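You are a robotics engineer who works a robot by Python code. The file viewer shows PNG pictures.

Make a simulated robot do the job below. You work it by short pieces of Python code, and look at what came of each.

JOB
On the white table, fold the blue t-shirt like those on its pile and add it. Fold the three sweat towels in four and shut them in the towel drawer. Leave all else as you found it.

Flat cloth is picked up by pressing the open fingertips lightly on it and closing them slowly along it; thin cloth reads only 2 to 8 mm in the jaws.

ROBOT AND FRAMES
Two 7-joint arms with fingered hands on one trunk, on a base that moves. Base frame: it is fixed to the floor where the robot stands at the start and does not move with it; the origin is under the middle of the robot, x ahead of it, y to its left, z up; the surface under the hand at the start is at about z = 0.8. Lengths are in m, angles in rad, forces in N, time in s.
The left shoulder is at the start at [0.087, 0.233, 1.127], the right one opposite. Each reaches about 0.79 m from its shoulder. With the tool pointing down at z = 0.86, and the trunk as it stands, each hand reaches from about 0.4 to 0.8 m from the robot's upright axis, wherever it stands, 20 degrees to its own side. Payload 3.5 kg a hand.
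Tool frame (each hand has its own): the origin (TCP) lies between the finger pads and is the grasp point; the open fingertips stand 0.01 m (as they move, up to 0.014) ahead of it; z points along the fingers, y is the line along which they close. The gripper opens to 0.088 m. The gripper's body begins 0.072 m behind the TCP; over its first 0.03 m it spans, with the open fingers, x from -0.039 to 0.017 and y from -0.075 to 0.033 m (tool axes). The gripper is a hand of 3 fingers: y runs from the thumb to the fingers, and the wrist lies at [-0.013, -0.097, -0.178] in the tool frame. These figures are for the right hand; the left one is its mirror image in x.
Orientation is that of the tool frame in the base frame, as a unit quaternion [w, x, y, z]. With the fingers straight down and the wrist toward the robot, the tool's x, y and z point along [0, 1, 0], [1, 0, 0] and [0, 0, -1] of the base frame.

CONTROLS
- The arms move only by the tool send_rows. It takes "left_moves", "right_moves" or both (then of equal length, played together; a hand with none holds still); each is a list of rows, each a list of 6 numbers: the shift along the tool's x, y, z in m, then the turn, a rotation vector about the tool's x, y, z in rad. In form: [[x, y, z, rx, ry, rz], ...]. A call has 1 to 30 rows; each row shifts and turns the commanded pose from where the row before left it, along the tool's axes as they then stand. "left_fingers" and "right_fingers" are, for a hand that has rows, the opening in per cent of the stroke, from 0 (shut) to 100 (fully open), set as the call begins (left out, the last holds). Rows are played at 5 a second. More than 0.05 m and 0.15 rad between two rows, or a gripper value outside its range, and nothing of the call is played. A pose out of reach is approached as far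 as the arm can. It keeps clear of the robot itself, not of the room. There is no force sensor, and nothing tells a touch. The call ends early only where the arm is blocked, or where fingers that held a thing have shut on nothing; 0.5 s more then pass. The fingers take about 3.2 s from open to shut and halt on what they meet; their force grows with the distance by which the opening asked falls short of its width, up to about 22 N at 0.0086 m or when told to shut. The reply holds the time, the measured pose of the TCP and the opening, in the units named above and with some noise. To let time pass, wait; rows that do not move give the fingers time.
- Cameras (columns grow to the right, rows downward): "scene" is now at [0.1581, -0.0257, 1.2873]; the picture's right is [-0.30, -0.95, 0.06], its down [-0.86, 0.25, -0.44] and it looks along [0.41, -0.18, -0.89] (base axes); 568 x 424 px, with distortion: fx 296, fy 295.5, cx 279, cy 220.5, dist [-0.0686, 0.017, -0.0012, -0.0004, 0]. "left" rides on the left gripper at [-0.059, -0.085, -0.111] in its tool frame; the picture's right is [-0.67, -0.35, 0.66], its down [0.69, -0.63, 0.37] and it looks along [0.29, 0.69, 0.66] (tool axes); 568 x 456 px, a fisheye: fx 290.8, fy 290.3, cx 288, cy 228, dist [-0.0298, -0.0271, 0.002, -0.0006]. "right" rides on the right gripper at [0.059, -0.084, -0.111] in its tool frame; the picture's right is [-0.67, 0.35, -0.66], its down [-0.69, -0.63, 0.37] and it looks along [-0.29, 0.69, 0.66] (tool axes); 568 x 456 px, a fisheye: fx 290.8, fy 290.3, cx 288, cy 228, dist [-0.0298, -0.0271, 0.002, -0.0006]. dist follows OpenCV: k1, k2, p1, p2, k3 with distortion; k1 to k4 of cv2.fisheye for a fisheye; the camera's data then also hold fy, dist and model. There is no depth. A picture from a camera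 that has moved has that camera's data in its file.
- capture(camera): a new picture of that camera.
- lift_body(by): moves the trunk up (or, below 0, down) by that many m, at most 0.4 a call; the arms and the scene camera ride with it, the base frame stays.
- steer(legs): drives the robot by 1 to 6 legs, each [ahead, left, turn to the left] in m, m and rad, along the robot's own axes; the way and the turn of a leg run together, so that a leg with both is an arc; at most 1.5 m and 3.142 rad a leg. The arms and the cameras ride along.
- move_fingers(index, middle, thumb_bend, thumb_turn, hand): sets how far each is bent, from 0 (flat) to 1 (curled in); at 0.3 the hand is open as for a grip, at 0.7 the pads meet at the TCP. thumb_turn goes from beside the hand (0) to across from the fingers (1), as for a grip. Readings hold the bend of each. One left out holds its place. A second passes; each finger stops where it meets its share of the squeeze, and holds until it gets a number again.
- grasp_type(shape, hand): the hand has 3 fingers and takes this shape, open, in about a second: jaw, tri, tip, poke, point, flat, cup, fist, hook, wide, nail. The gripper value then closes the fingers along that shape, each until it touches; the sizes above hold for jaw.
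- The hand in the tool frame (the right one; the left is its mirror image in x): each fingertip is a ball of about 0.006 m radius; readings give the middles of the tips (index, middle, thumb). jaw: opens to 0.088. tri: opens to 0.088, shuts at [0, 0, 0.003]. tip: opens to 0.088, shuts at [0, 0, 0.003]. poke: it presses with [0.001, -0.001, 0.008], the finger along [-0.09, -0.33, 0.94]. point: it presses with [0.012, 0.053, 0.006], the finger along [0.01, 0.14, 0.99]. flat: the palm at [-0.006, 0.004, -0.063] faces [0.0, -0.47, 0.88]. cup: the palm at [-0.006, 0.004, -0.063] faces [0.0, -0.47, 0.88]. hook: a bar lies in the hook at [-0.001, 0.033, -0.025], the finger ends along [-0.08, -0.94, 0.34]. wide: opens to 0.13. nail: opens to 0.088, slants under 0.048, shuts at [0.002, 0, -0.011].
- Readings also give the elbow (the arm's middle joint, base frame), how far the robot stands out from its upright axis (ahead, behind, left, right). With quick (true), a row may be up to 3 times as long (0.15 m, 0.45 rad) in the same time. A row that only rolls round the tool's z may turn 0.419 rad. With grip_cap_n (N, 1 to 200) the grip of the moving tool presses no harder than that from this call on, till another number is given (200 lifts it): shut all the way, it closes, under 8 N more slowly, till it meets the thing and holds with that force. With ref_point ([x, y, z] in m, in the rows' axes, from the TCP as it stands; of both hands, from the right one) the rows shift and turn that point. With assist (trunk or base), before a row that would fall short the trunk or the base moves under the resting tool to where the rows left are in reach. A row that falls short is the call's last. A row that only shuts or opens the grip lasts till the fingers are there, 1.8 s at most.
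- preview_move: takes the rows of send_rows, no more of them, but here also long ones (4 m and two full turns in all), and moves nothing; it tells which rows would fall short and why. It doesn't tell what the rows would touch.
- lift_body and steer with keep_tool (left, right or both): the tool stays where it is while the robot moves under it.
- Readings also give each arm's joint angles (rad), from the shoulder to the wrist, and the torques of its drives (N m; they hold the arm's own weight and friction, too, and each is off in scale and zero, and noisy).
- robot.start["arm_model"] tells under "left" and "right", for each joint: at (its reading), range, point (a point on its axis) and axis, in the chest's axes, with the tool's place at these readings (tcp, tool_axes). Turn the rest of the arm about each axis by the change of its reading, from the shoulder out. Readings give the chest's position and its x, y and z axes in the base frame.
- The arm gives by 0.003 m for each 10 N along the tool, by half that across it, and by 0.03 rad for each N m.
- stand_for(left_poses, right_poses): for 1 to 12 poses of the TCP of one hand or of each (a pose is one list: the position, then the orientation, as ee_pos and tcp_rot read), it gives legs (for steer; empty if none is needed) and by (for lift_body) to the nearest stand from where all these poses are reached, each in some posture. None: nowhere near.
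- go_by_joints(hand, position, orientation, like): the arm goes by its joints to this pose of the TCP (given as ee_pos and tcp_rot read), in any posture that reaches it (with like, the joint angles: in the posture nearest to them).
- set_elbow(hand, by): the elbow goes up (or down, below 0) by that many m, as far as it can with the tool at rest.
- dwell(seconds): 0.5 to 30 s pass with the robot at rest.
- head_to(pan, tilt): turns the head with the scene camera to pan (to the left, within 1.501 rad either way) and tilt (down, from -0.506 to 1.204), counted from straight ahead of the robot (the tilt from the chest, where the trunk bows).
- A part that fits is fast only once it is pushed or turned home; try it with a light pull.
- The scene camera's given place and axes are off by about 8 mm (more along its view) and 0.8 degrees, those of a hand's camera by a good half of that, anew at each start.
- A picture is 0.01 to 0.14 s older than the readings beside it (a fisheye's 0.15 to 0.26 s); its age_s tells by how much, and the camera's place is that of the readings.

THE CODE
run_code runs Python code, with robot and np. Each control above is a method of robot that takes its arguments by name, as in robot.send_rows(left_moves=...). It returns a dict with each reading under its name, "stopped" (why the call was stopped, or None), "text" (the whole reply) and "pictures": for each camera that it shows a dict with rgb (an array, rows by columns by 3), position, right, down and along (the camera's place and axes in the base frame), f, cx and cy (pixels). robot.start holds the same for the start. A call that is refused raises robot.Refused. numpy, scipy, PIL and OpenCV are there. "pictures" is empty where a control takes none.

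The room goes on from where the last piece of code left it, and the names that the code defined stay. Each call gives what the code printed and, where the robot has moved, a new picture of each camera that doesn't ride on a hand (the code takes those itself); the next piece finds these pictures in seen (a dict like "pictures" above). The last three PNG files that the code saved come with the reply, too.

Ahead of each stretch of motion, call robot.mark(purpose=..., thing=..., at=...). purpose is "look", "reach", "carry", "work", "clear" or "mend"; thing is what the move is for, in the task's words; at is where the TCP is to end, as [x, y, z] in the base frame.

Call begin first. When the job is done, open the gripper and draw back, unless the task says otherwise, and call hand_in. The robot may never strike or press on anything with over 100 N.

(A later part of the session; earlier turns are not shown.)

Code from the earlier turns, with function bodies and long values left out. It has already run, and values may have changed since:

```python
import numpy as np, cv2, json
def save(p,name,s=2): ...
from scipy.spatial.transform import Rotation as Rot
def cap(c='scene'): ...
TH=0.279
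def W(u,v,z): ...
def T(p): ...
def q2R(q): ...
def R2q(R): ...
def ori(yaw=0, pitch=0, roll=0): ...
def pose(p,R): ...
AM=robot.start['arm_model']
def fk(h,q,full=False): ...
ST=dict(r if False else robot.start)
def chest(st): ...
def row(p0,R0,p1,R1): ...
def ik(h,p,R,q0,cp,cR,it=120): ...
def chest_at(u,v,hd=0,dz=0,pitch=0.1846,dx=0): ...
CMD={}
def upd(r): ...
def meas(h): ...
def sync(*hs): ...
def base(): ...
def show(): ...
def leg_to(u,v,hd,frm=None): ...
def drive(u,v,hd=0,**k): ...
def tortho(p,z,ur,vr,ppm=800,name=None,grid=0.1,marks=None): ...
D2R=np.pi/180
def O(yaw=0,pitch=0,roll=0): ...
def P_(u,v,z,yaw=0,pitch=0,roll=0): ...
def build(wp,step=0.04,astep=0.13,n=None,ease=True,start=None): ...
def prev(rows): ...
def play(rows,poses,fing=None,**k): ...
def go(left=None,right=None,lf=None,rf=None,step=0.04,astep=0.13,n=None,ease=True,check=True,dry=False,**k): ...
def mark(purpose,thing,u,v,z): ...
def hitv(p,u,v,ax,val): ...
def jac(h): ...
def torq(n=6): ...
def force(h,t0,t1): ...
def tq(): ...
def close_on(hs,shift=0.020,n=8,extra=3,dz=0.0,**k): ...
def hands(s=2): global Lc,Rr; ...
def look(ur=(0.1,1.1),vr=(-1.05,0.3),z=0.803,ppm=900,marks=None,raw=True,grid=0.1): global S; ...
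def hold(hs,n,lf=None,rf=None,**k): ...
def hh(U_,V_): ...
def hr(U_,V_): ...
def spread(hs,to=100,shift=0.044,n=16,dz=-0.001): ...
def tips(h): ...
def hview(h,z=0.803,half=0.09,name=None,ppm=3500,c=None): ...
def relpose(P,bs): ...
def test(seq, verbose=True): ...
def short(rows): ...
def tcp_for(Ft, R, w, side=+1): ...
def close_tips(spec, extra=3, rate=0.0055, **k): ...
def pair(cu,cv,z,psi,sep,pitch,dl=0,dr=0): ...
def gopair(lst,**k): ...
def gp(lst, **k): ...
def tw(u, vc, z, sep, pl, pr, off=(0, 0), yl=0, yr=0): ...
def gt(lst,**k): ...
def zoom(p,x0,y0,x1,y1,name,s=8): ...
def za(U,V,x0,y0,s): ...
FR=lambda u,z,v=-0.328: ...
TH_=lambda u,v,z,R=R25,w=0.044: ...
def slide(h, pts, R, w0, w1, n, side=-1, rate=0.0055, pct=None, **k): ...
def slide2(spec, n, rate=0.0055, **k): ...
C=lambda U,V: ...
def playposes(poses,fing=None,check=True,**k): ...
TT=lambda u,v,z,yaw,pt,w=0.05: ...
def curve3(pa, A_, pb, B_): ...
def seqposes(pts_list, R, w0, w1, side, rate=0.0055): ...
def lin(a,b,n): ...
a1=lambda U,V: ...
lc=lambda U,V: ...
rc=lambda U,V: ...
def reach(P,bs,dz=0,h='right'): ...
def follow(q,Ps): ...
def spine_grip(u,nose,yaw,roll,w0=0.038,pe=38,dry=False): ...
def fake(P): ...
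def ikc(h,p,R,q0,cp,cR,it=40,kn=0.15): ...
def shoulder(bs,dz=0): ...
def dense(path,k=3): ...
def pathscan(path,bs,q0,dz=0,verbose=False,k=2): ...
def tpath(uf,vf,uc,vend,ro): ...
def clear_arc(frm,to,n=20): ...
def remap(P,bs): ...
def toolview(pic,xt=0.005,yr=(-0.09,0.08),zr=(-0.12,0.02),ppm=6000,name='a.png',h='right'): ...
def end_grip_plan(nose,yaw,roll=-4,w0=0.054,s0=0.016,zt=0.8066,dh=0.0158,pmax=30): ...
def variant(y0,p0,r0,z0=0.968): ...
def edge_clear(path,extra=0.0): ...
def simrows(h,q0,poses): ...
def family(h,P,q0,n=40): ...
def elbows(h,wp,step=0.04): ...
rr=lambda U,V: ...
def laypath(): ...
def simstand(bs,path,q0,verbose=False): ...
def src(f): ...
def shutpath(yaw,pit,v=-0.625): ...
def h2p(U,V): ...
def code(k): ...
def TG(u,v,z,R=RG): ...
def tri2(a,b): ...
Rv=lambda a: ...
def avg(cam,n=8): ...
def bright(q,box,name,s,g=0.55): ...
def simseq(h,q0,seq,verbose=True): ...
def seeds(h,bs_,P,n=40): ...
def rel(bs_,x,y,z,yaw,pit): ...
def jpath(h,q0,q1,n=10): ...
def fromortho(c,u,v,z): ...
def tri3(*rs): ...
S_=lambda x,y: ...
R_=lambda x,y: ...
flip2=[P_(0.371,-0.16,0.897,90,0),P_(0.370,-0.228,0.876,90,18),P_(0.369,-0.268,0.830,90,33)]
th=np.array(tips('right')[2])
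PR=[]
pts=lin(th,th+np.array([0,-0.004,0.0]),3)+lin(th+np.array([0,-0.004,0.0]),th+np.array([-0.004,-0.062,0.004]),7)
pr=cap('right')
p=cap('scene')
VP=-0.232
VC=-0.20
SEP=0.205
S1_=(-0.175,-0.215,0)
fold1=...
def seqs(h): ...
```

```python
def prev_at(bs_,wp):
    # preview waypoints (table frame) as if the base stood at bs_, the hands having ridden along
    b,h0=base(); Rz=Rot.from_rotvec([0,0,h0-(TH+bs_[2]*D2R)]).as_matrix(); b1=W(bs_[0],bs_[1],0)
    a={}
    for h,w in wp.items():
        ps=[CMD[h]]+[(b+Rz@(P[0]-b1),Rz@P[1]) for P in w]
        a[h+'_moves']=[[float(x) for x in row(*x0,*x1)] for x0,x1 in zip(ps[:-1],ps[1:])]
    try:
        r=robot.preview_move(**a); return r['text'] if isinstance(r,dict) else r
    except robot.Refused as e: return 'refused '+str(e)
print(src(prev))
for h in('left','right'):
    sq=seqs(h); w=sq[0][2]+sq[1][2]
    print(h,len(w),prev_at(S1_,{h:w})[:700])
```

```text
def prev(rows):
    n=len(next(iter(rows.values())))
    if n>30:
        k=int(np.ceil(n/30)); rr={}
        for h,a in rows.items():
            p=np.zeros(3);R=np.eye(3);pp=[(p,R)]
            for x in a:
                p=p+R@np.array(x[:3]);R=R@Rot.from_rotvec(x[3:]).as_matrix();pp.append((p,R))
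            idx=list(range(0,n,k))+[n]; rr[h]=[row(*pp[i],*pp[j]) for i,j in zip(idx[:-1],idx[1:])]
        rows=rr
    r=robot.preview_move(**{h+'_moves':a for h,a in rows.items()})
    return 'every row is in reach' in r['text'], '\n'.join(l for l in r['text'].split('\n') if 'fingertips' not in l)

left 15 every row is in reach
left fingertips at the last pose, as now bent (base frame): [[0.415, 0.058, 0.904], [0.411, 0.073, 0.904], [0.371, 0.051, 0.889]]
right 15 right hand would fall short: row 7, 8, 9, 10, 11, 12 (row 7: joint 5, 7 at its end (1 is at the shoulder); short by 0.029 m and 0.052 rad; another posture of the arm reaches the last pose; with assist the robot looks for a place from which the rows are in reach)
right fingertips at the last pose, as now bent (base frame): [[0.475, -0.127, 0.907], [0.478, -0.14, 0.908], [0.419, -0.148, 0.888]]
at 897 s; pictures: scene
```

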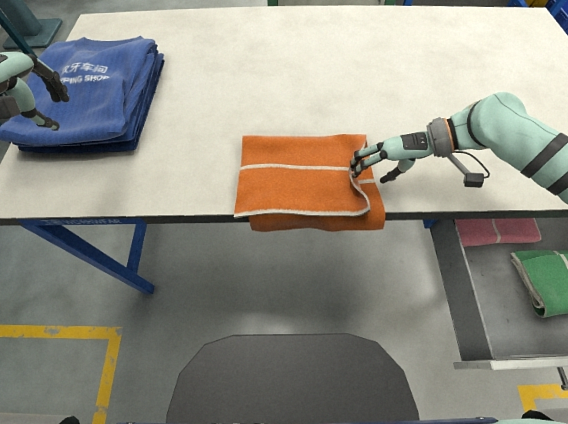

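```python
show()
p=cap('scene'); save(p,'s.png')
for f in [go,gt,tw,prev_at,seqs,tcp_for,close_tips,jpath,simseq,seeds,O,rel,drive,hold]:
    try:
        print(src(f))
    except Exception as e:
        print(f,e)
```

```text
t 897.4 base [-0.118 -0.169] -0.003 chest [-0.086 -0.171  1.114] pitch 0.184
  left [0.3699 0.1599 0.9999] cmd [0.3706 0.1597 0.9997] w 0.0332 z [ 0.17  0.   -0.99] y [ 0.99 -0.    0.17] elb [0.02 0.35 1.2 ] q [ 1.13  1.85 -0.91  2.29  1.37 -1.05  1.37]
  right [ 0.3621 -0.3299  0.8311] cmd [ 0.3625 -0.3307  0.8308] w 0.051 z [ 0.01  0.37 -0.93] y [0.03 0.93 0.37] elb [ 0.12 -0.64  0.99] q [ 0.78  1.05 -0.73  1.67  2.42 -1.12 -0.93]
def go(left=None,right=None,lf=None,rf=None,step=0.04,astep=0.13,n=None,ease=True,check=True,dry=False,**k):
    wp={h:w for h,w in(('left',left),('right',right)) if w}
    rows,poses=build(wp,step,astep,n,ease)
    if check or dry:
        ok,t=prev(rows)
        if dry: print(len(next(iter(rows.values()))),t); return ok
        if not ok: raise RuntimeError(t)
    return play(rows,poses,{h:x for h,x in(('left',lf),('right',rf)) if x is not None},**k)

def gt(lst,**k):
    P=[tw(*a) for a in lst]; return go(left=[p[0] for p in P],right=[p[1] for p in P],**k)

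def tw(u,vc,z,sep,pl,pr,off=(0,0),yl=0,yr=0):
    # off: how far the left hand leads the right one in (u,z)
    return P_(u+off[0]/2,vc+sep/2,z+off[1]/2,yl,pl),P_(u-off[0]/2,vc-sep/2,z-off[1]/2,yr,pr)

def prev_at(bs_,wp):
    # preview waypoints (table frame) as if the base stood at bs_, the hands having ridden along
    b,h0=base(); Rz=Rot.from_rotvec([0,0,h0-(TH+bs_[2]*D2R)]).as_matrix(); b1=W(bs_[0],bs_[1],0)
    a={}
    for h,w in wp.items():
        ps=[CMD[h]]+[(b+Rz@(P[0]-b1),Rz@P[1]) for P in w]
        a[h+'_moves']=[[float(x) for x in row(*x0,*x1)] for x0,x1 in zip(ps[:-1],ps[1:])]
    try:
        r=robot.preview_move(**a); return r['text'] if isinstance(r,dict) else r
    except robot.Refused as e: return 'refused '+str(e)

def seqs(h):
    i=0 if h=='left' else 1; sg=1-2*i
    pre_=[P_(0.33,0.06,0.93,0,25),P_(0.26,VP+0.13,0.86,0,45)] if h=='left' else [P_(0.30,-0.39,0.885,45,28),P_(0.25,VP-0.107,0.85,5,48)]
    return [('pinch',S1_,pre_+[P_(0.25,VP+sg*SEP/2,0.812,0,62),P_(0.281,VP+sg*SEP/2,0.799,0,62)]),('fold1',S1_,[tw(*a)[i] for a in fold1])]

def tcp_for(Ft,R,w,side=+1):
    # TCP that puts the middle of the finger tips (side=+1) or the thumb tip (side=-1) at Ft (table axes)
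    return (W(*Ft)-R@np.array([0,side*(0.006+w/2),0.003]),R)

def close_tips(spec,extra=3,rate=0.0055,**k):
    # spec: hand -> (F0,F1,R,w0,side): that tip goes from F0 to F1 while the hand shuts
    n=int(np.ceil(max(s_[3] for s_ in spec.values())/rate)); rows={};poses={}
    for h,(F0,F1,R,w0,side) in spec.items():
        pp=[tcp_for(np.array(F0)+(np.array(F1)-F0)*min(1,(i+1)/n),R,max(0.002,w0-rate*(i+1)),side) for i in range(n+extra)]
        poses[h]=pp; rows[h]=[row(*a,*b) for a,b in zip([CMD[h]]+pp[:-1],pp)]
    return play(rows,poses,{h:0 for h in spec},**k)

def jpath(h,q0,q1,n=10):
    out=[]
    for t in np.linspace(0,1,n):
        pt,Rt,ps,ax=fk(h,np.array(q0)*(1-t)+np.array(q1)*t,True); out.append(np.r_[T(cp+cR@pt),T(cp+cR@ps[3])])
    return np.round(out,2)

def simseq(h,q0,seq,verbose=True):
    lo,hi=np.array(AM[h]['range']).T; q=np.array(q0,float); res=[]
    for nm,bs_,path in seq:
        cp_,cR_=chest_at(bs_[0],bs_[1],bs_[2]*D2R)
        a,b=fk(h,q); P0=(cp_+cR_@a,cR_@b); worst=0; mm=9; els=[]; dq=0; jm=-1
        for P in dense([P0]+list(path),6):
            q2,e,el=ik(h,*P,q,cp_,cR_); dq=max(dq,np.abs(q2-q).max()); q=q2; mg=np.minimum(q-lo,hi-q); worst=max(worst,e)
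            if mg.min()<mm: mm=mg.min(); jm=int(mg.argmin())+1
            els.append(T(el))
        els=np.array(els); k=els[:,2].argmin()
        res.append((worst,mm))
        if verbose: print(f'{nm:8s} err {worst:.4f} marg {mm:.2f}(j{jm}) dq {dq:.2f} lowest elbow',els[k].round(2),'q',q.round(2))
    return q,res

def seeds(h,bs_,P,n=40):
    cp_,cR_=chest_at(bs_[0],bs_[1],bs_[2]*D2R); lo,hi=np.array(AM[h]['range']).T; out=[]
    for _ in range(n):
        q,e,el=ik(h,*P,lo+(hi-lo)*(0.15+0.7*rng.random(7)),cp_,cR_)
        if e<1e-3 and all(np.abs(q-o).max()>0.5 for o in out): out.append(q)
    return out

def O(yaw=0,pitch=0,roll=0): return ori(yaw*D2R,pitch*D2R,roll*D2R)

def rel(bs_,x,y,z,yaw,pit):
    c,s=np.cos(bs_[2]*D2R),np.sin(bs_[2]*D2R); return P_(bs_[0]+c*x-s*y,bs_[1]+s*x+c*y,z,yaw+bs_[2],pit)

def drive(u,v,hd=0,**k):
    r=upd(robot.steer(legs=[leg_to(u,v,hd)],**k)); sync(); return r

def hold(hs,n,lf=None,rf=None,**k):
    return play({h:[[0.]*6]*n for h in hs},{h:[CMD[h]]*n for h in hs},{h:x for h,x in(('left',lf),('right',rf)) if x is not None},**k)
at 897 s; pictures: s.png
```

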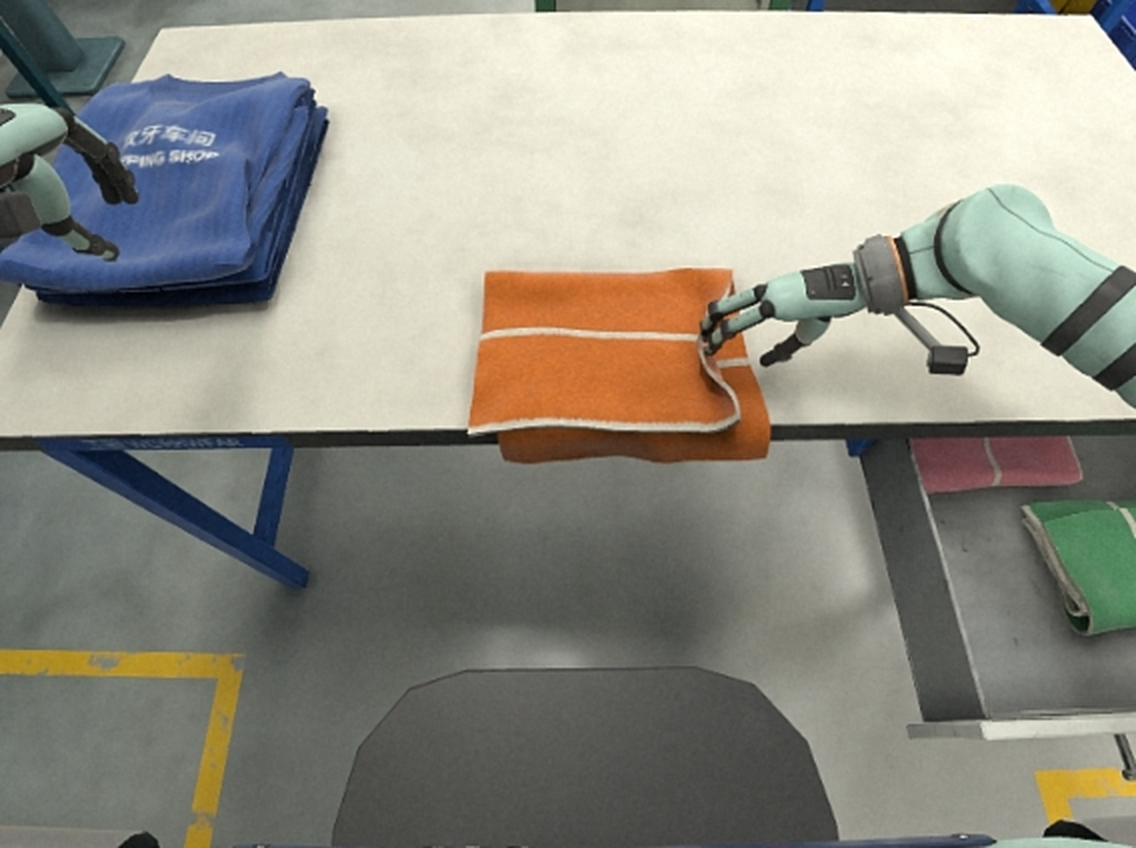

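```python
cp,cR=chest_at(*S1_[:2],0.0)
q0=np.array(ST['right_joint angles'])
# lifted pose (at present stand), then rides with base
cpn,cRn=chest(ST)
Pl=P_(0.345,-0.355,0.90,75,24)
ql,e,el=ik('right',*Pl,q0,cpn,cRn); print(ql.round(2),e,T(el))
Ppre=P_(0.243,VP-SEP/2,0.835,0,56)
for like in ([0.74,0.9,-1.42,2.37,-0.24,-1.88,2.24],[0.99,0.76,-1.49,2.31,0.27,-2.2,2.45]):
    q1,e,el=ik('right',*Ppre,np.array(like),cp,cR); print(q1.round(2),e,T(el).round(2))
    print(jpath('right',ql,q1))
    simseq('right',q1,[('pinch',S1_,[P_(0.25,VP-SEP/2,0.812,0,62),P_(0.281,VP-SEP/2,0.799,0,62)]),('fold1',S1_,[tw(*a)[1] for a in fold1])])
print(AM['right']['range'])
look((0.2,0.56),(-0.42,-0.04),z=0.803,ppm=2500,grid=0.02,raw=False); hands()
```

```text
[ 0.68  1.29 -0.61  1.94  2.37 -0.86 -0.77] 0.00029456224851829676 [ 0.0811 -0.6787  1.0417]
[ 0.66  0.78 -1.45  2.23 -0.43 -2.    2.32] 0.00019001079374727958 [ 0.04 -0.63  0.9 ]
[[ 0.29 -0.4   0.9   0.02 -0.73  1.04]
 [ 0.25 -0.41  0.83  0.03 -0.72  1.02]
 [ 0.23 -0.42  0.77  0.03 -0.71  1.01]
 [ 0.22 -0.44  0.73  0.04 -0.7   0.99]
 [ 0.22 -0.45  0.71  0.04 -0.69  0.97]
 [ 0.23 -0.45  0.7   0.04 -0.68  0.96]
 [ 0.25 -0.43  0.71  0.04 -0.67  0.94]
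 [ 0.26 -0.41  0.73  0.04 -0.66  0.93]
 [ 0.26 -0.37  0.78  0.04 -0.64  0.92]
 [ 0.24 -0.33  0.84  0.04 -0.63  0.9 ]]
pinch    err 0.0002 marg 0.28(j4) dq 0.03 lowest elbow [ 0.04 -0.62  0.9 ] q [ 0.69  0.72 -1.48  1.96 -0.54 -1.92  2.48]
fold1    err 0.2481 marg 0.03(j6) dq 0.48 lowest elbow [ 0.05 -0.61  0.9 ] q [ 1.72 -0.24  0.46  0.06 -0.58 -1.3   1.23]
[ 0.89  0.78 -1.69  2.23 -0.14 -2.3   2.62] 6.482463253639172e-05 [ 0.09 -0.62  0.94]
[[ 0.29 -0.4   0.9   0.02 -0.73  1.04]
 [ 0.25 -0.4   0.83  0.03 -0.72  1.03]
 [ 0.22 -0.42  0.78  0.04 -0.71  1.01]
 [ 0.2  -0.44  0.74  0.05 -0.7   1.  ]
 [ 0.2  -0.45  0.71  0.06 -0.69  0.99]
 [ 0.22 -0.45  0.7   0.07 -0.67  0.97]
 [ 0.24 -0.44  0.71  0.07 -0.66  0.96]
 [ 0.25 -0.42  0.73  0.08 -0.65  0.95]
 [ 0.26 -0.38  0.78  0.09 -0.63  0.95]
 [ 0.24 -0.33  0.84  0.09 -0.62  0.94]]
pinch    err 0.0003 marg 0.25(j7) dq 0.03 lowest elbow [ 0.09 -0.61  0.93] q [ 0.91  0.72 -1.73  1.96 -0.24 -2.22  2.75]
fold1    err 0.2481 marg 0.03(j2) dq 0.95 lowest elbow [ 0.1  -0.6   0.93] q [ 1.71 -0.23  0.24  0.06 -0.36 -1.3   1.24]
[[-1.15192, 2.96706], [-0.40143, 2.56563], [-2.56563, 2.56563], [0.03491, 2.51327], [-2.86234, 2.86234], [-2.86234, 2.86234], [-3.00197, 3.00197]]
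at 897 s; pictures: o.png, h.png
```

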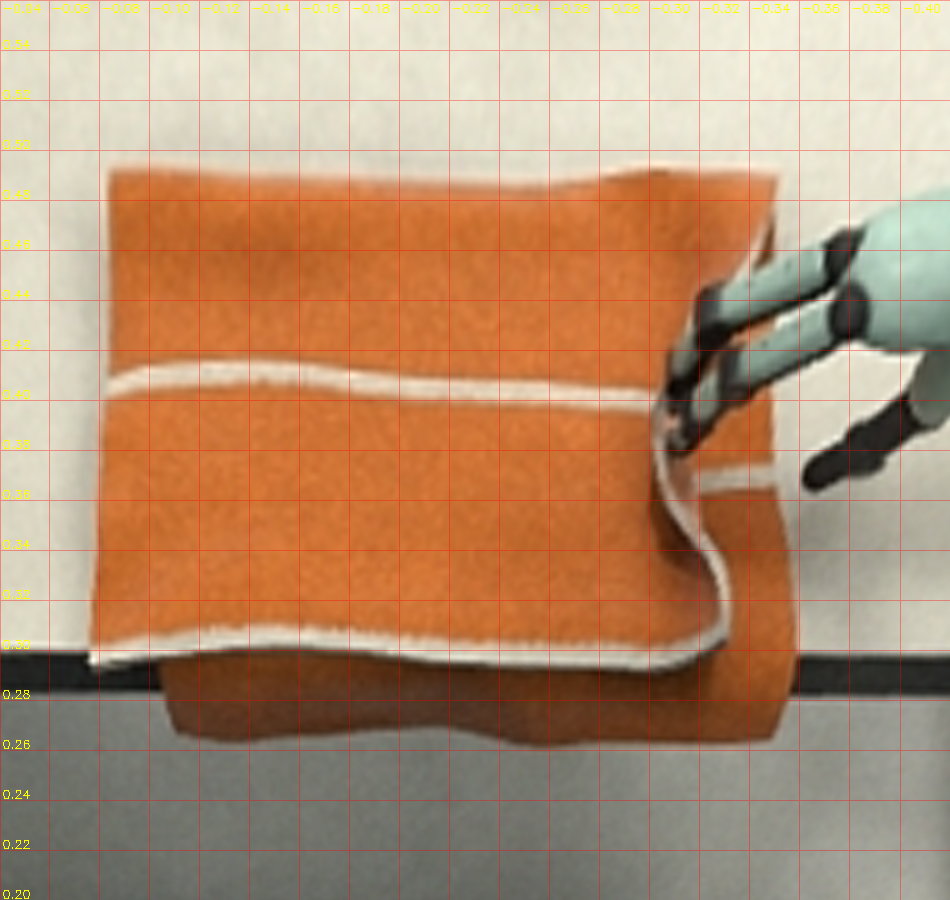

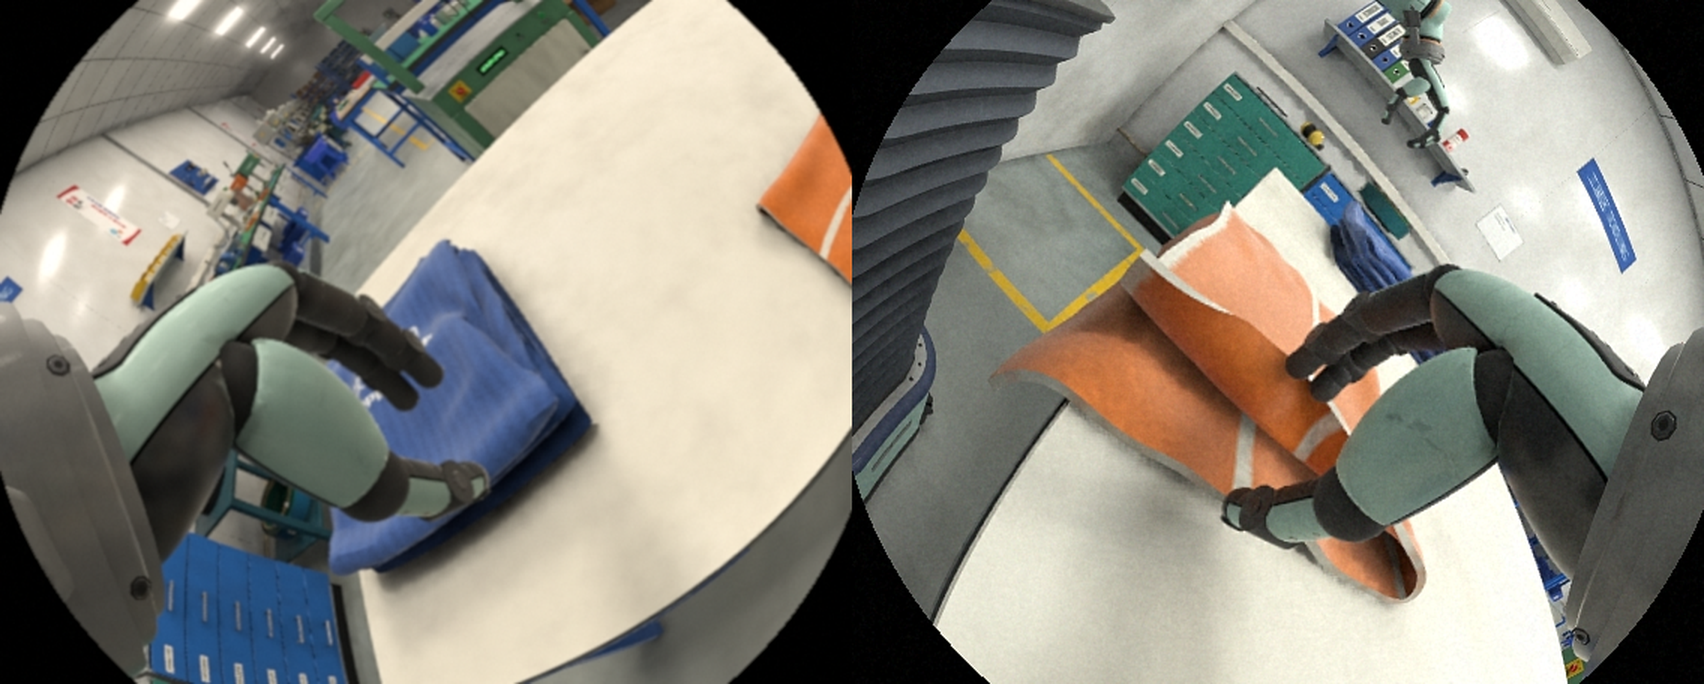

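```python
cp,cR=chest_at(*S1_[:2],0.0)
qg,e,el=ik('right',*P_(0.25,VP-SEP/2,0.812,0,62),np.array([0.66,0.78,-1.45,2.23,-0.43,-2.,2.32]),cp,cR)
def track(h,q,Ps,cp_,cR_):
    a,b=fk(h,q); P0=(cp_+cR_@a,cR_@b); w=0
    for P in dense([P0]+list(Ps),8):
        q,e,el=ik(h,*P,q,cp_,cR_); w=max(w,e)
    return q,w,T(el)
res=[]
for (z0,y0,p0) in [(0.93,75,24),(0.96,60,30),(0.96,80,45),(1.0,45,20),(1.0,70,10),(0.95,45,45),(0.95,70,55)]:
    qs,w,el=track('right',q0,[P_(0.34,-0.36,z0,y0,p0)],cpn,cRn)
    for (u1,z1,y1,p1) in [(0.25,0.92,0,45),(0.28,0.97,0,25),(0.25,0.95,20,40),(0.25,0.95,40,45),(0.25,0.93,30,60),(0.28,1.0,30,25),(0.25,0.93,55,55)]:
        q1,w1,el1=track('right',qg,[P_(u1,-0.37,z1,y1,p1)],cp,cR)
        J=jpath('right',qs,q1,14); a,b=J[0,:3],J[-1,:3]
        dev=max(np.linalg.norm(np.cross(x-a,b-a))/np.linalg.norm(b-a) for x in J[:,:3])
        L=np.linalg.norm(np.diff(J[:,:3],axis=0),axis=1).sum()
        res.append((round(L,2),round(dev,2),J[:,2].min(),(z0,y0,p0),(u1,z1,y1,p1),round(w,3),round(w1,3),qs.round(2),q1.round(2)))
res.sort(key=lambda x:x[0])
for r_ in res[:12]: print(r_)
```

```text
(np.float64(0.17), np.float64(0.02), np.float64(0.99), (1.0, 45, 20), (0.28, 1.0, 30, 25), 0.0, 0.02, array([ 0.98,  1.66, -0.74,  2.33,  1.53, -0.59,  0.52]), array([ 0.59,  0.43,  0.04,  2.48,  1.34, -2.03,  0.88]))
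(np.float64(0.18), np.float64(0.04), np.float64(0.97), (1.0, 70, 10), (0.28, 1.0, 30, 25), 0.0, 0.02, array([ 1.1 ,  1.48, -0.74,  2.06,  2.29, -1.04, -0.2 ]), array([ 0.59,  0.43,  0.04,  2.48,  1.34, -2.03,  0.88]))
(np.float64(0.19), np.float64(0.08), np.float64(0.96), (0.96, 60, 30), (0.28, 1.0, 30, 25), 0.0, 0.02, array([ 0.59,  1.51, -0.52,  2.17,  2.22, -0.45, -0.59]), array([ 0.59,  0.43,  0.04,  2.48,  1.34, -2.03,  0.88]))
(np.float64(0.19), np.float64(0.08), np.float64(0.94), (0.96, 80, 45), (0.28, 1.0, 30, 25), 0.0, 0.02, array([ 0.49,  1.18, -0.33,  1.86,  2.82, -1.04, -1.07]), array([ 0.59,  0.43,  0.04,  2.48,  1.34, -2.03,  0.88]))
(np.float64(0.2), np.float64(0.08), np.float64(0.93), (0.93, 75, 24), (0.28, 1.0, 30, 25), 0.0, 0.02, array([ 0.7 ,  1.36, -0.57,  1.98,  2.42, -0.87, -0.73]), array([ 0.59,  0.43,  0.04,  2.48,  1.34, -2.03,  0.88]))
(np.float64(0.2), np.float64(0.08), np.float64(0.92), (1.0, 45, 20), (0.25, 0.95, 40, 45), 0.0, 0.006, array([ 0.98,  1.66, -0.74,  2.33,  1.53, -0.59,  0.52]), array([ 2.01,  1.43, -2.54,  2.48, -0.76, -1.11,  2.8 ]))
(np.float64(0.2), np.float64(0.09), np.float64(0.94), (0.95, 70, 55), (0.28, 1.0, 30, 25), 0.0, 0.02, array([ 0.29,  1.05, -0.19,  1.92,  2.78, -0.86, -1.22]), array([ 0.59,  0.43,  0.04,  2.48,  1.34, -2.03,  0.88]))
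(np.float64(0.21), np.float64(0.04), np.float64(0.93), (0.95, 70, 55), (0.25, 0.95, 20, 40), 0.0, 0.041, array([ 0.29,  1.05, -0.19,  1.92,  2.78, -0.86, -1.22]), array([ 0.15, -0.37,  0.17,  2.48,  0.85, -1.48, -0.2 ]))
(np.float64(0.22), np.float64(0.08), np.float64(0.93), (1.0, 45, 20), (0.25, 0.93, 55, 55), 0.0, 0.012, array([ 0.98,  1.66, -0.74,  2.33,  1.53, -0.59,  0.52]), array([ 0.71,  1.51, -1.13,  2.31, -1.56, -0.56,  2.97]))
(np.float64(0.23), np.float64(0.07), np.float64(0.87), (0.95, 45, 45), (0.25, 0.93, 55, 55), 0.0, 0.012, array([ 0.37,  1.52, -0.55,  2.31,  2.09,  0.17, -0.88]), array([ 0.71,  1.51, -1.13,  2.31, -1.56, -0.56,  2.97]))
(np.float64(0.25), np.float64(0.1), np.float64(0.89), (1.0, 45, 20), (0.25, 0.93, 30, 60), 0.0, 0.0, array([ 0.98,  1.66, -0.74,  2.33,  1.53, -0.59,  0.52]), array([ 1.08,  1.4 , -1.72,  2.46, -0.8 , -1.34,  2.57]))
(np.float64(0.25), np.float64(0.1), np.float64(0.95), (0.95, 45, 45), (0.28, 1.0, 30, 25), 0.0, 0.02, array([ 0.37,  1.52, -0.55,  2.31,  2.09,  0.17, -0.88]), array([ 0.59,  0.43,  0.04,  2.48,  1.34, -2.03,  0.88]))
at 897 s; pictures: none, as the robot has not moved
```

```python
VR=VP-SEP/2
def trace(h,q,Ps,cp_,cR_):
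    for P in Ps:
        q,w,el=track(h,q,[P],cp_,cR_); print(T(P[0]).round(3),'err %.4f'%w,'elb',el.round(2),q.round(2))
    return q
path=[P_(0.281,VR,0.799,0,62),P_(0.285,VR,0.85,0,52),P_(0.33,VR,0.91,0,36),P_(0.36,VR+0.01,0.97,0,22),P_(0.38,-0.30,1.10,0,8),P_(0.34,-0.30,1.24,0,3),P_(0.298,-0.30,1.205,0,3),P_(0.315,-0.30,1.182,0,3),P_(0.48,-0.30,1.135,0,6),P_(0.59,-0.30,1.012,0,12),P_(0.483,-0.30,0.985,0,20),P_(0.36,-0.30,0.828,0,42)]
for qq in (qg,):
    trace('right',qq,path,cp,cR)
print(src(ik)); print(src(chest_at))
```

```text
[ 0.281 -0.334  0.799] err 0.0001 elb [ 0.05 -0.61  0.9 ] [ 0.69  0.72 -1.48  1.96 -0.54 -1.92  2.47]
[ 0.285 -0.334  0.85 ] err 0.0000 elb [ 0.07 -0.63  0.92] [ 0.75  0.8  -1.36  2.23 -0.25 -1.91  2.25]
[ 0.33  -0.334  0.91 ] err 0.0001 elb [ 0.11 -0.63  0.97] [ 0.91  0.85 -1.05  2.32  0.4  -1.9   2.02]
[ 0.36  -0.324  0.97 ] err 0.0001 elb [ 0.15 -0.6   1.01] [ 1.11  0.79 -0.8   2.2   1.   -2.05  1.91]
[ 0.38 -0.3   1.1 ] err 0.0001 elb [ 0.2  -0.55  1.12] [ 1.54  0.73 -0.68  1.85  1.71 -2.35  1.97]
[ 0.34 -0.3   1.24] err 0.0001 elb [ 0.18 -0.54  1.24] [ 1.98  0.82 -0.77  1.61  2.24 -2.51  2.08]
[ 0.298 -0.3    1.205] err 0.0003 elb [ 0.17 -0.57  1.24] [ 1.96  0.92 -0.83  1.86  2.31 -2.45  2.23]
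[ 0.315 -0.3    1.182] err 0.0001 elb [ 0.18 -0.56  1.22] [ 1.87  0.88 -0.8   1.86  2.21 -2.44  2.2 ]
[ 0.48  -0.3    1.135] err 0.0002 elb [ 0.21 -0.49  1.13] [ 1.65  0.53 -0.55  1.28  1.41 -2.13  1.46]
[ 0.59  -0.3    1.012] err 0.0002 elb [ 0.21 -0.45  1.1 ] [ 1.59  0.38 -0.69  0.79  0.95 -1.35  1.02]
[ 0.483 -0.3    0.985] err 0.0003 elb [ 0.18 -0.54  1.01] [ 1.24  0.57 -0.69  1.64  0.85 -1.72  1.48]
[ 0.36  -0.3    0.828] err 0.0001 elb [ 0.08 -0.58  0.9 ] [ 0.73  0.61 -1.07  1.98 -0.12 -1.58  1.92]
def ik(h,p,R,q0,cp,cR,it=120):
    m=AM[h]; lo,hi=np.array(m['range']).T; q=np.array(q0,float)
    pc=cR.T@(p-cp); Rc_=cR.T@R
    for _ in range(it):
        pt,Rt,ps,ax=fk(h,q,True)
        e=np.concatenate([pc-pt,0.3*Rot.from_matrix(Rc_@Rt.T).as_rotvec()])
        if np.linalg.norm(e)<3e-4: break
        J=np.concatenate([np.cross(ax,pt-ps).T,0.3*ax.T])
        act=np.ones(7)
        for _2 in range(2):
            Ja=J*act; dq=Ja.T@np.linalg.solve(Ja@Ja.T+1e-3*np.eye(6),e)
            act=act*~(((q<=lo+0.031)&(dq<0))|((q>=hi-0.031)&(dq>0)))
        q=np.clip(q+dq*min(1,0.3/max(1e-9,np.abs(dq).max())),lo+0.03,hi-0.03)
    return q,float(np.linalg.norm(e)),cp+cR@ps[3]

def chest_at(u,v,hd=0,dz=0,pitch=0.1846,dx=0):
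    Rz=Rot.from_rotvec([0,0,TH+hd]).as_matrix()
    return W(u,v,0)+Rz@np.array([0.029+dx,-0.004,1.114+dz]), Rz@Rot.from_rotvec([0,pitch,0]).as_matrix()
at 897 s; pictures: none, as the robot has not moved
```

```python
qA=np.array([1.11,0.79,-0.8,2.2,1.0,-2.05,1.91]); qB=np.array([0.91,0.85,-1.05,2.32,0.4,-1.9,2.02])
for (u0,z0,y0,p0) in [(0.37,0.93,75,20),(0.38,0.96,65,18),(0.40,0.98,60,10),(0.42,0.97,45,15)]:
    qs,w,el=track('right',q0,[P_(u0,-0.35,z0,y0,p0)],cpn,cRn)
    for q1 in (qA,qB):
        J=jpath('right',qs,q1,10); print((u0,z0,y0,p0),qs.round(2),'L',np.linalg.norm(np.diff(J[:,:3],axis=0),axis=1).sum().round(2),J[::3,:3].tolist(),J[:,2].min())
print(clear_arc((-0.118,-0.169,0),S1_))
```

```text
(0.37, 0.93, 75, 20) [ 0.87  1.29 -0.69  1.89  2.34 -0.95 -0.61] L 0.21 [[0.31, -0.4, 0.93], [0.28, -0.38, 0.89], [0.31, -0.36, 0.89], [0.36, -0.32, 0.97]] 0.88
(0.37, 0.93, 75, 20) [ 0.87  1.29 -0.69  1.89  2.34 -0.95 -0.61] L 0.26 [[0.31, -0.4, 0.93], [0.27, -0.4, 0.84], [0.3, -0.39, 0.82], [0.33, -0.34, 0.91]] 0.82
(0.38, 0.96, 65, 18) [ 0.97  1.38 -0.75  1.97  2.15 -0.82 -0.32] L 0.19 [[0.32, -0.4, 0.96], [0.3, -0.37, 0.91], [0.32, -0.35, 0.91], [0.36, -0.32, 0.97]] 0.9
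(0.38, 0.96, 65, 18) [ 0.97  1.38 -0.75  1.97  2.15 -0.82 -0.32] L 0.24 [[0.32, -0.4, 0.96], [0.29, -0.39, 0.86], [0.31, -0.38, 0.84], [0.33, -0.34, 0.91]] 0.84
(0.4, 0.98, 60, 10) [ 1.2   1.35 -0.87  1.92  2.06 -0.98 -0.02] L 0.17 [[0.34, -0.4, 0.98], [0.32, -0.38, 0.93], [0.34, -0.35, 0.93], [0.36, -0.32, 0.97]] 0.92
(0.4, 0.98, 60, 10) [ 1.2   1.35 -0.87  1.92  2.06 -0.98 -0.02] L 0.21 [[0.34, -0.4, 0.98], [0.32, -0.4, 0.88], [0.33, -0.38, 0.86], [0.33, -0.34, 0.91]] 0.86
(0.42, 0.97, 45, 15) [ 1.17  1.37 -0.92  2.01  1.63 -0.78  0.39] L 0.14 [[0.36, -0.4, 0.97], [0.34, -0.37, 0.93], [0.35, -0.34, 0.93], [0.36, -0.32, 0.97]] 0.93
(0.42, 0.97, 45, 15) [ 1.17  1.37 -0.92  2.01  1.63 -0.78  0.39] L 0.17 [[0.36, -0.4, 0.97], [0.34, -0.39, 0.89], [0.33, -0.37, 0.87], [0.33, -0.34, 0.91]] 0.87
(array([-0.057, -0.046,  0.   ]), array([0.181, 0.179, 0.177, 0.176, 0.174, 0.172, 0.17 , 0.169, 0.167, 0.165, 0.164, 0.162, 0.161, 0.16 , 0.158, 0.157, 0.156, 0.154, 0.153, 0.152, 0.151]))
at 897 s; pictures: none, as the robot has not moved
```

```python
mark('clear','orange sweat towel',0.41,-0.355,0.975)
r=go(right=[P_(0.366,-0.348,0.875,84,22),P_(0.41,-0.355,0.975,50,14)]); print(r['stopped'])
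mark('mend','orange sweat towel',0.36,-0.324,0.97)
r=drive(*S1_[:2],0); print(r['stopped'])
show()
PA=P_(0.36,-0.324,0.97,0,22)
try:
    r=upd(robot.go_by_joints(hand='right',position=PA[0].tolist(),orientation=list(map(float,R2q(PA[1]))),like=[float(x) for x in qA])); sync(); print(r['stopped'])
except robot.Refused as e: print('refused',e)
show(); look((0.2,0.56),(-0.42,-0.04),z=0.803,ppm=2500,grid=0.02,raw=True)
```

```text
None
None
t 901.1 base [-0.171 -0.22 ] 0.004 chest [-0.145 -0.219  1.115] pitch 0.183
  left [0.311  0.1135 0.9998] cmd [0.311  0.1135 0.9998] w 0.0332 z [ 0.17  0.   -0.99] y [0.99 0.   0.17] elb [-0.04  0.3   1.2 ] q [ 1.13  1.85 -0.91  2.29  1.37 -1.05  1.37]
  right [ 0.353  -0.4007  0.9755] cmd [ 0.353  -0.4007  0.9755] w 0.051 z [ 0.16  0.19 -0.97] y [0.62 0.75 0.25] elb [ 0.07 -0.72  1.12] q [ 1.15  1.4  -0.88  2.01  1.8  -0.8   0.21]
None
t 903.6 base [-0.171 -0.22 ] 0.004 chest [-0.144 -0.218  1.114] pitch 0.184
  left [0.3112 0.1148 0.9998] cmd [0.3112 0.1148 0.9998] w 0.0332 z [ 0.17  0.   -0.99] y [0.99 0.   0.17] elb [-0.04  0.3   1.2 ] q [ 1.13  1.85 -0.91  2.29  1.37 -1.05  1.37]
  right [ 0.3598 -0.3241  0.9702] cmd [ 0.3598 -0.3241  0.9702] w 0.051 z [ 0.37 -0.   -0.93] y [ 0.93 -0.    0.37] elb [ 0.15 -0.6   1.  ] q [ 1.08  0.76 -0.76  2.22  1.01 -2.11  1.91]
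at 904 s; pictures: scene, s.png, o.png
```

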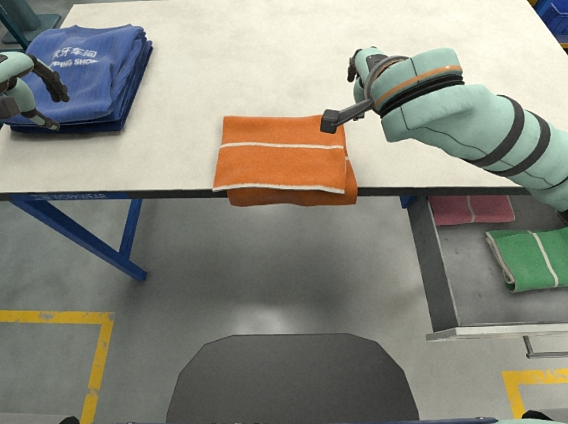

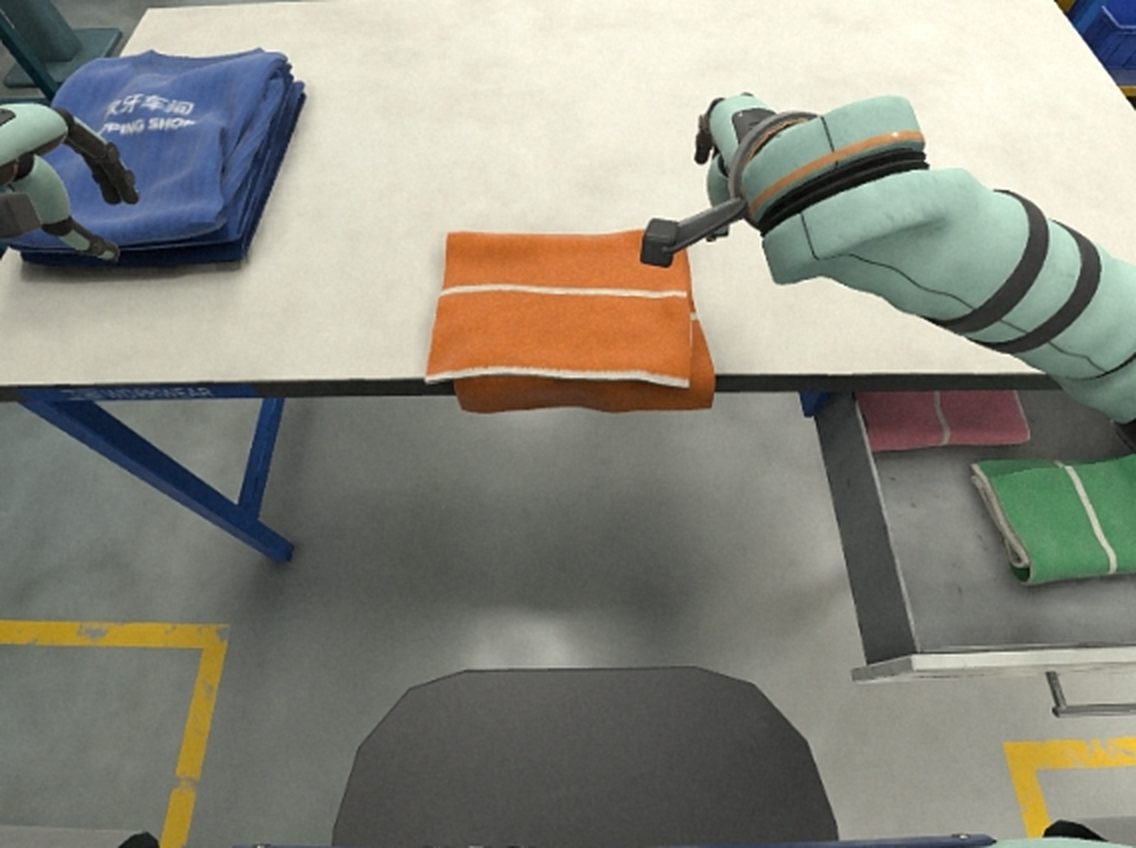

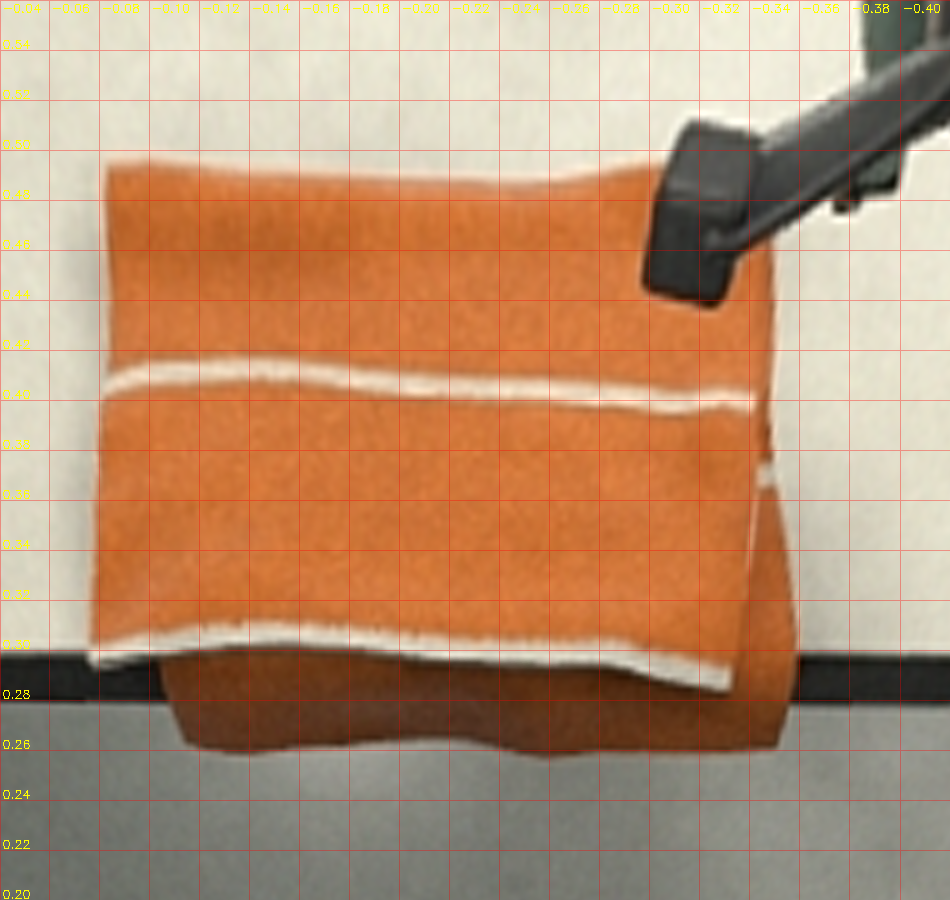

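```python
VLp,VRp=-0.133,-0.338
Lw=[P_(0.32,0.03,0.935,0,26),P_(0.262,-0.085,0.868,0,46),P_(0.232,VLp,0.815,0,62)]
Rw=[P_(0.32,-0.334,0.905,0,37),P_(0.268,VRp,0.855,0,52),P_(0.232,VRp,0.815,0,62)]
def fold_wp(i):
    return [tw(*a)[i] for a in f1]
f1=[(0.283,-0.2355,0.85,0.205,52,52),(0.33,-0.23,0.91,0.205,36,36),(0.36,-0.22,0.97,0.205,22,22),(0.375,-0.205,1.10,0.205,8,8),(0.335,-0.2,1.24,0.205,3,3),(0.298,-0.2,1.205,0.205,3,3),(0.315,-0.2,1.182,0.205,3,3),(0.48,-0.2,1.135,0.205,6,6),(0.60,-0.2,1.012,0.205,12,12),(0.483,-0.2,0.985,0.205,20,20),(0.36,-0.2,0.828,0.205,42,42)]
bs=(T(base()[0])[0],T(base()[0])[1],np.degrees(base()[1]-TH))
print(prev_at(bs,{'left':Lw+[P_(0.275,VLp,0.775,0,66)]+fold_wp(0),'right':Rw+[P_(0.275,VRp,0.775,0,66)]+fold_wp(1)}))
cp,cR=chest(ST)
print(elbows('left',Lw)); print(elbows('right',Rw))
go(left=Lw,right=Rw,dry=True)
```

```text
every row is in reach
left fingertips at the last pose, as now bent (base frame): [[0.393, 0.005, 0.84], [0.389, 0.019, 0.84], [0.358, 0.0, 0.809]]
right fingertips at the last pose, as now bent (base frame): [[0.453, -0.18, 0.845], [0.456, -0.193, 0.846], [0.408, -0.198, 0.805]]
(array([1.19, 1.17, 1.14, 1.1 , 1.05, 1.  , 0.96, 0.93, 0.9 , 0.88, 0.88]), array([2.31, 2.37, 2.43, 2.45, 2.47, 2.48, 2.46, 2.39, 2.26, 2.13, 2.06]), array([-1.07, -1.14, -1.28, -1.44, -1.62, -1.79, -1.91, -1.97, -2.01, -2.04, -2.05]), 0.0003)
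(array([0.99, 0.97, 0.96, 0.94, 0.93, 0.91, 0.9 , 0.89]), array([2.25, 2.31, 2.35, 2.35, 2.33, 2.26, 2.17, 2.11]), array([-2.05, -1.98, -1.93, -1.9 , -1.91, -1.93, -1.96, -1.98]), 0.0003)
11 every row is in reach
at 904 s; pictures: scene
```

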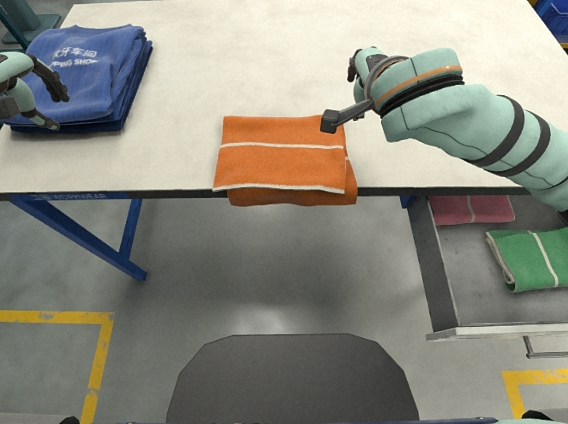

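```python
mark('mend','orange sweat towel',0.232,VRp,0.815)
r=go(left=Lw,right=Rw,lf=57,rf=57); print(r['stopped'])
show(); hands(); look((0.2,0.56),(-0.42,-0.04),z=0.79,ppm=2500,grid=0.02,raw=False)
```

```text
None
t 906.8 base [-0.171 -0.22 ] 0.004 chest [-0.145 -0.219  1.115] pitch 0.182
  left [ 0.2316 -0.1338  0.8149] cmd [ 0.232 -0.133  0.815] w 0.0494 z [ 0.88  0.   -0.47] y [ 0.47 -0.    0.88] elb [0.04 0.16 0.88] q [ 0.62  0.64 -1.52  2.07 -0.58 -2.05  2.37]
  right [ 0.2327 -0.3385  0.8149] cmd [ 0.232 -0.338  0.815] w 0.0511 z [ 0.88 -0.   -0.47] y [ 0.47 -0.    0.88] elb [ 0.02 -0.63  0.89] q [ 0.58  0.75 -1.49  2.12 -0.63 -1.99  2.4 ]
at 907 s; pictures: scene, h.png, o.png
```

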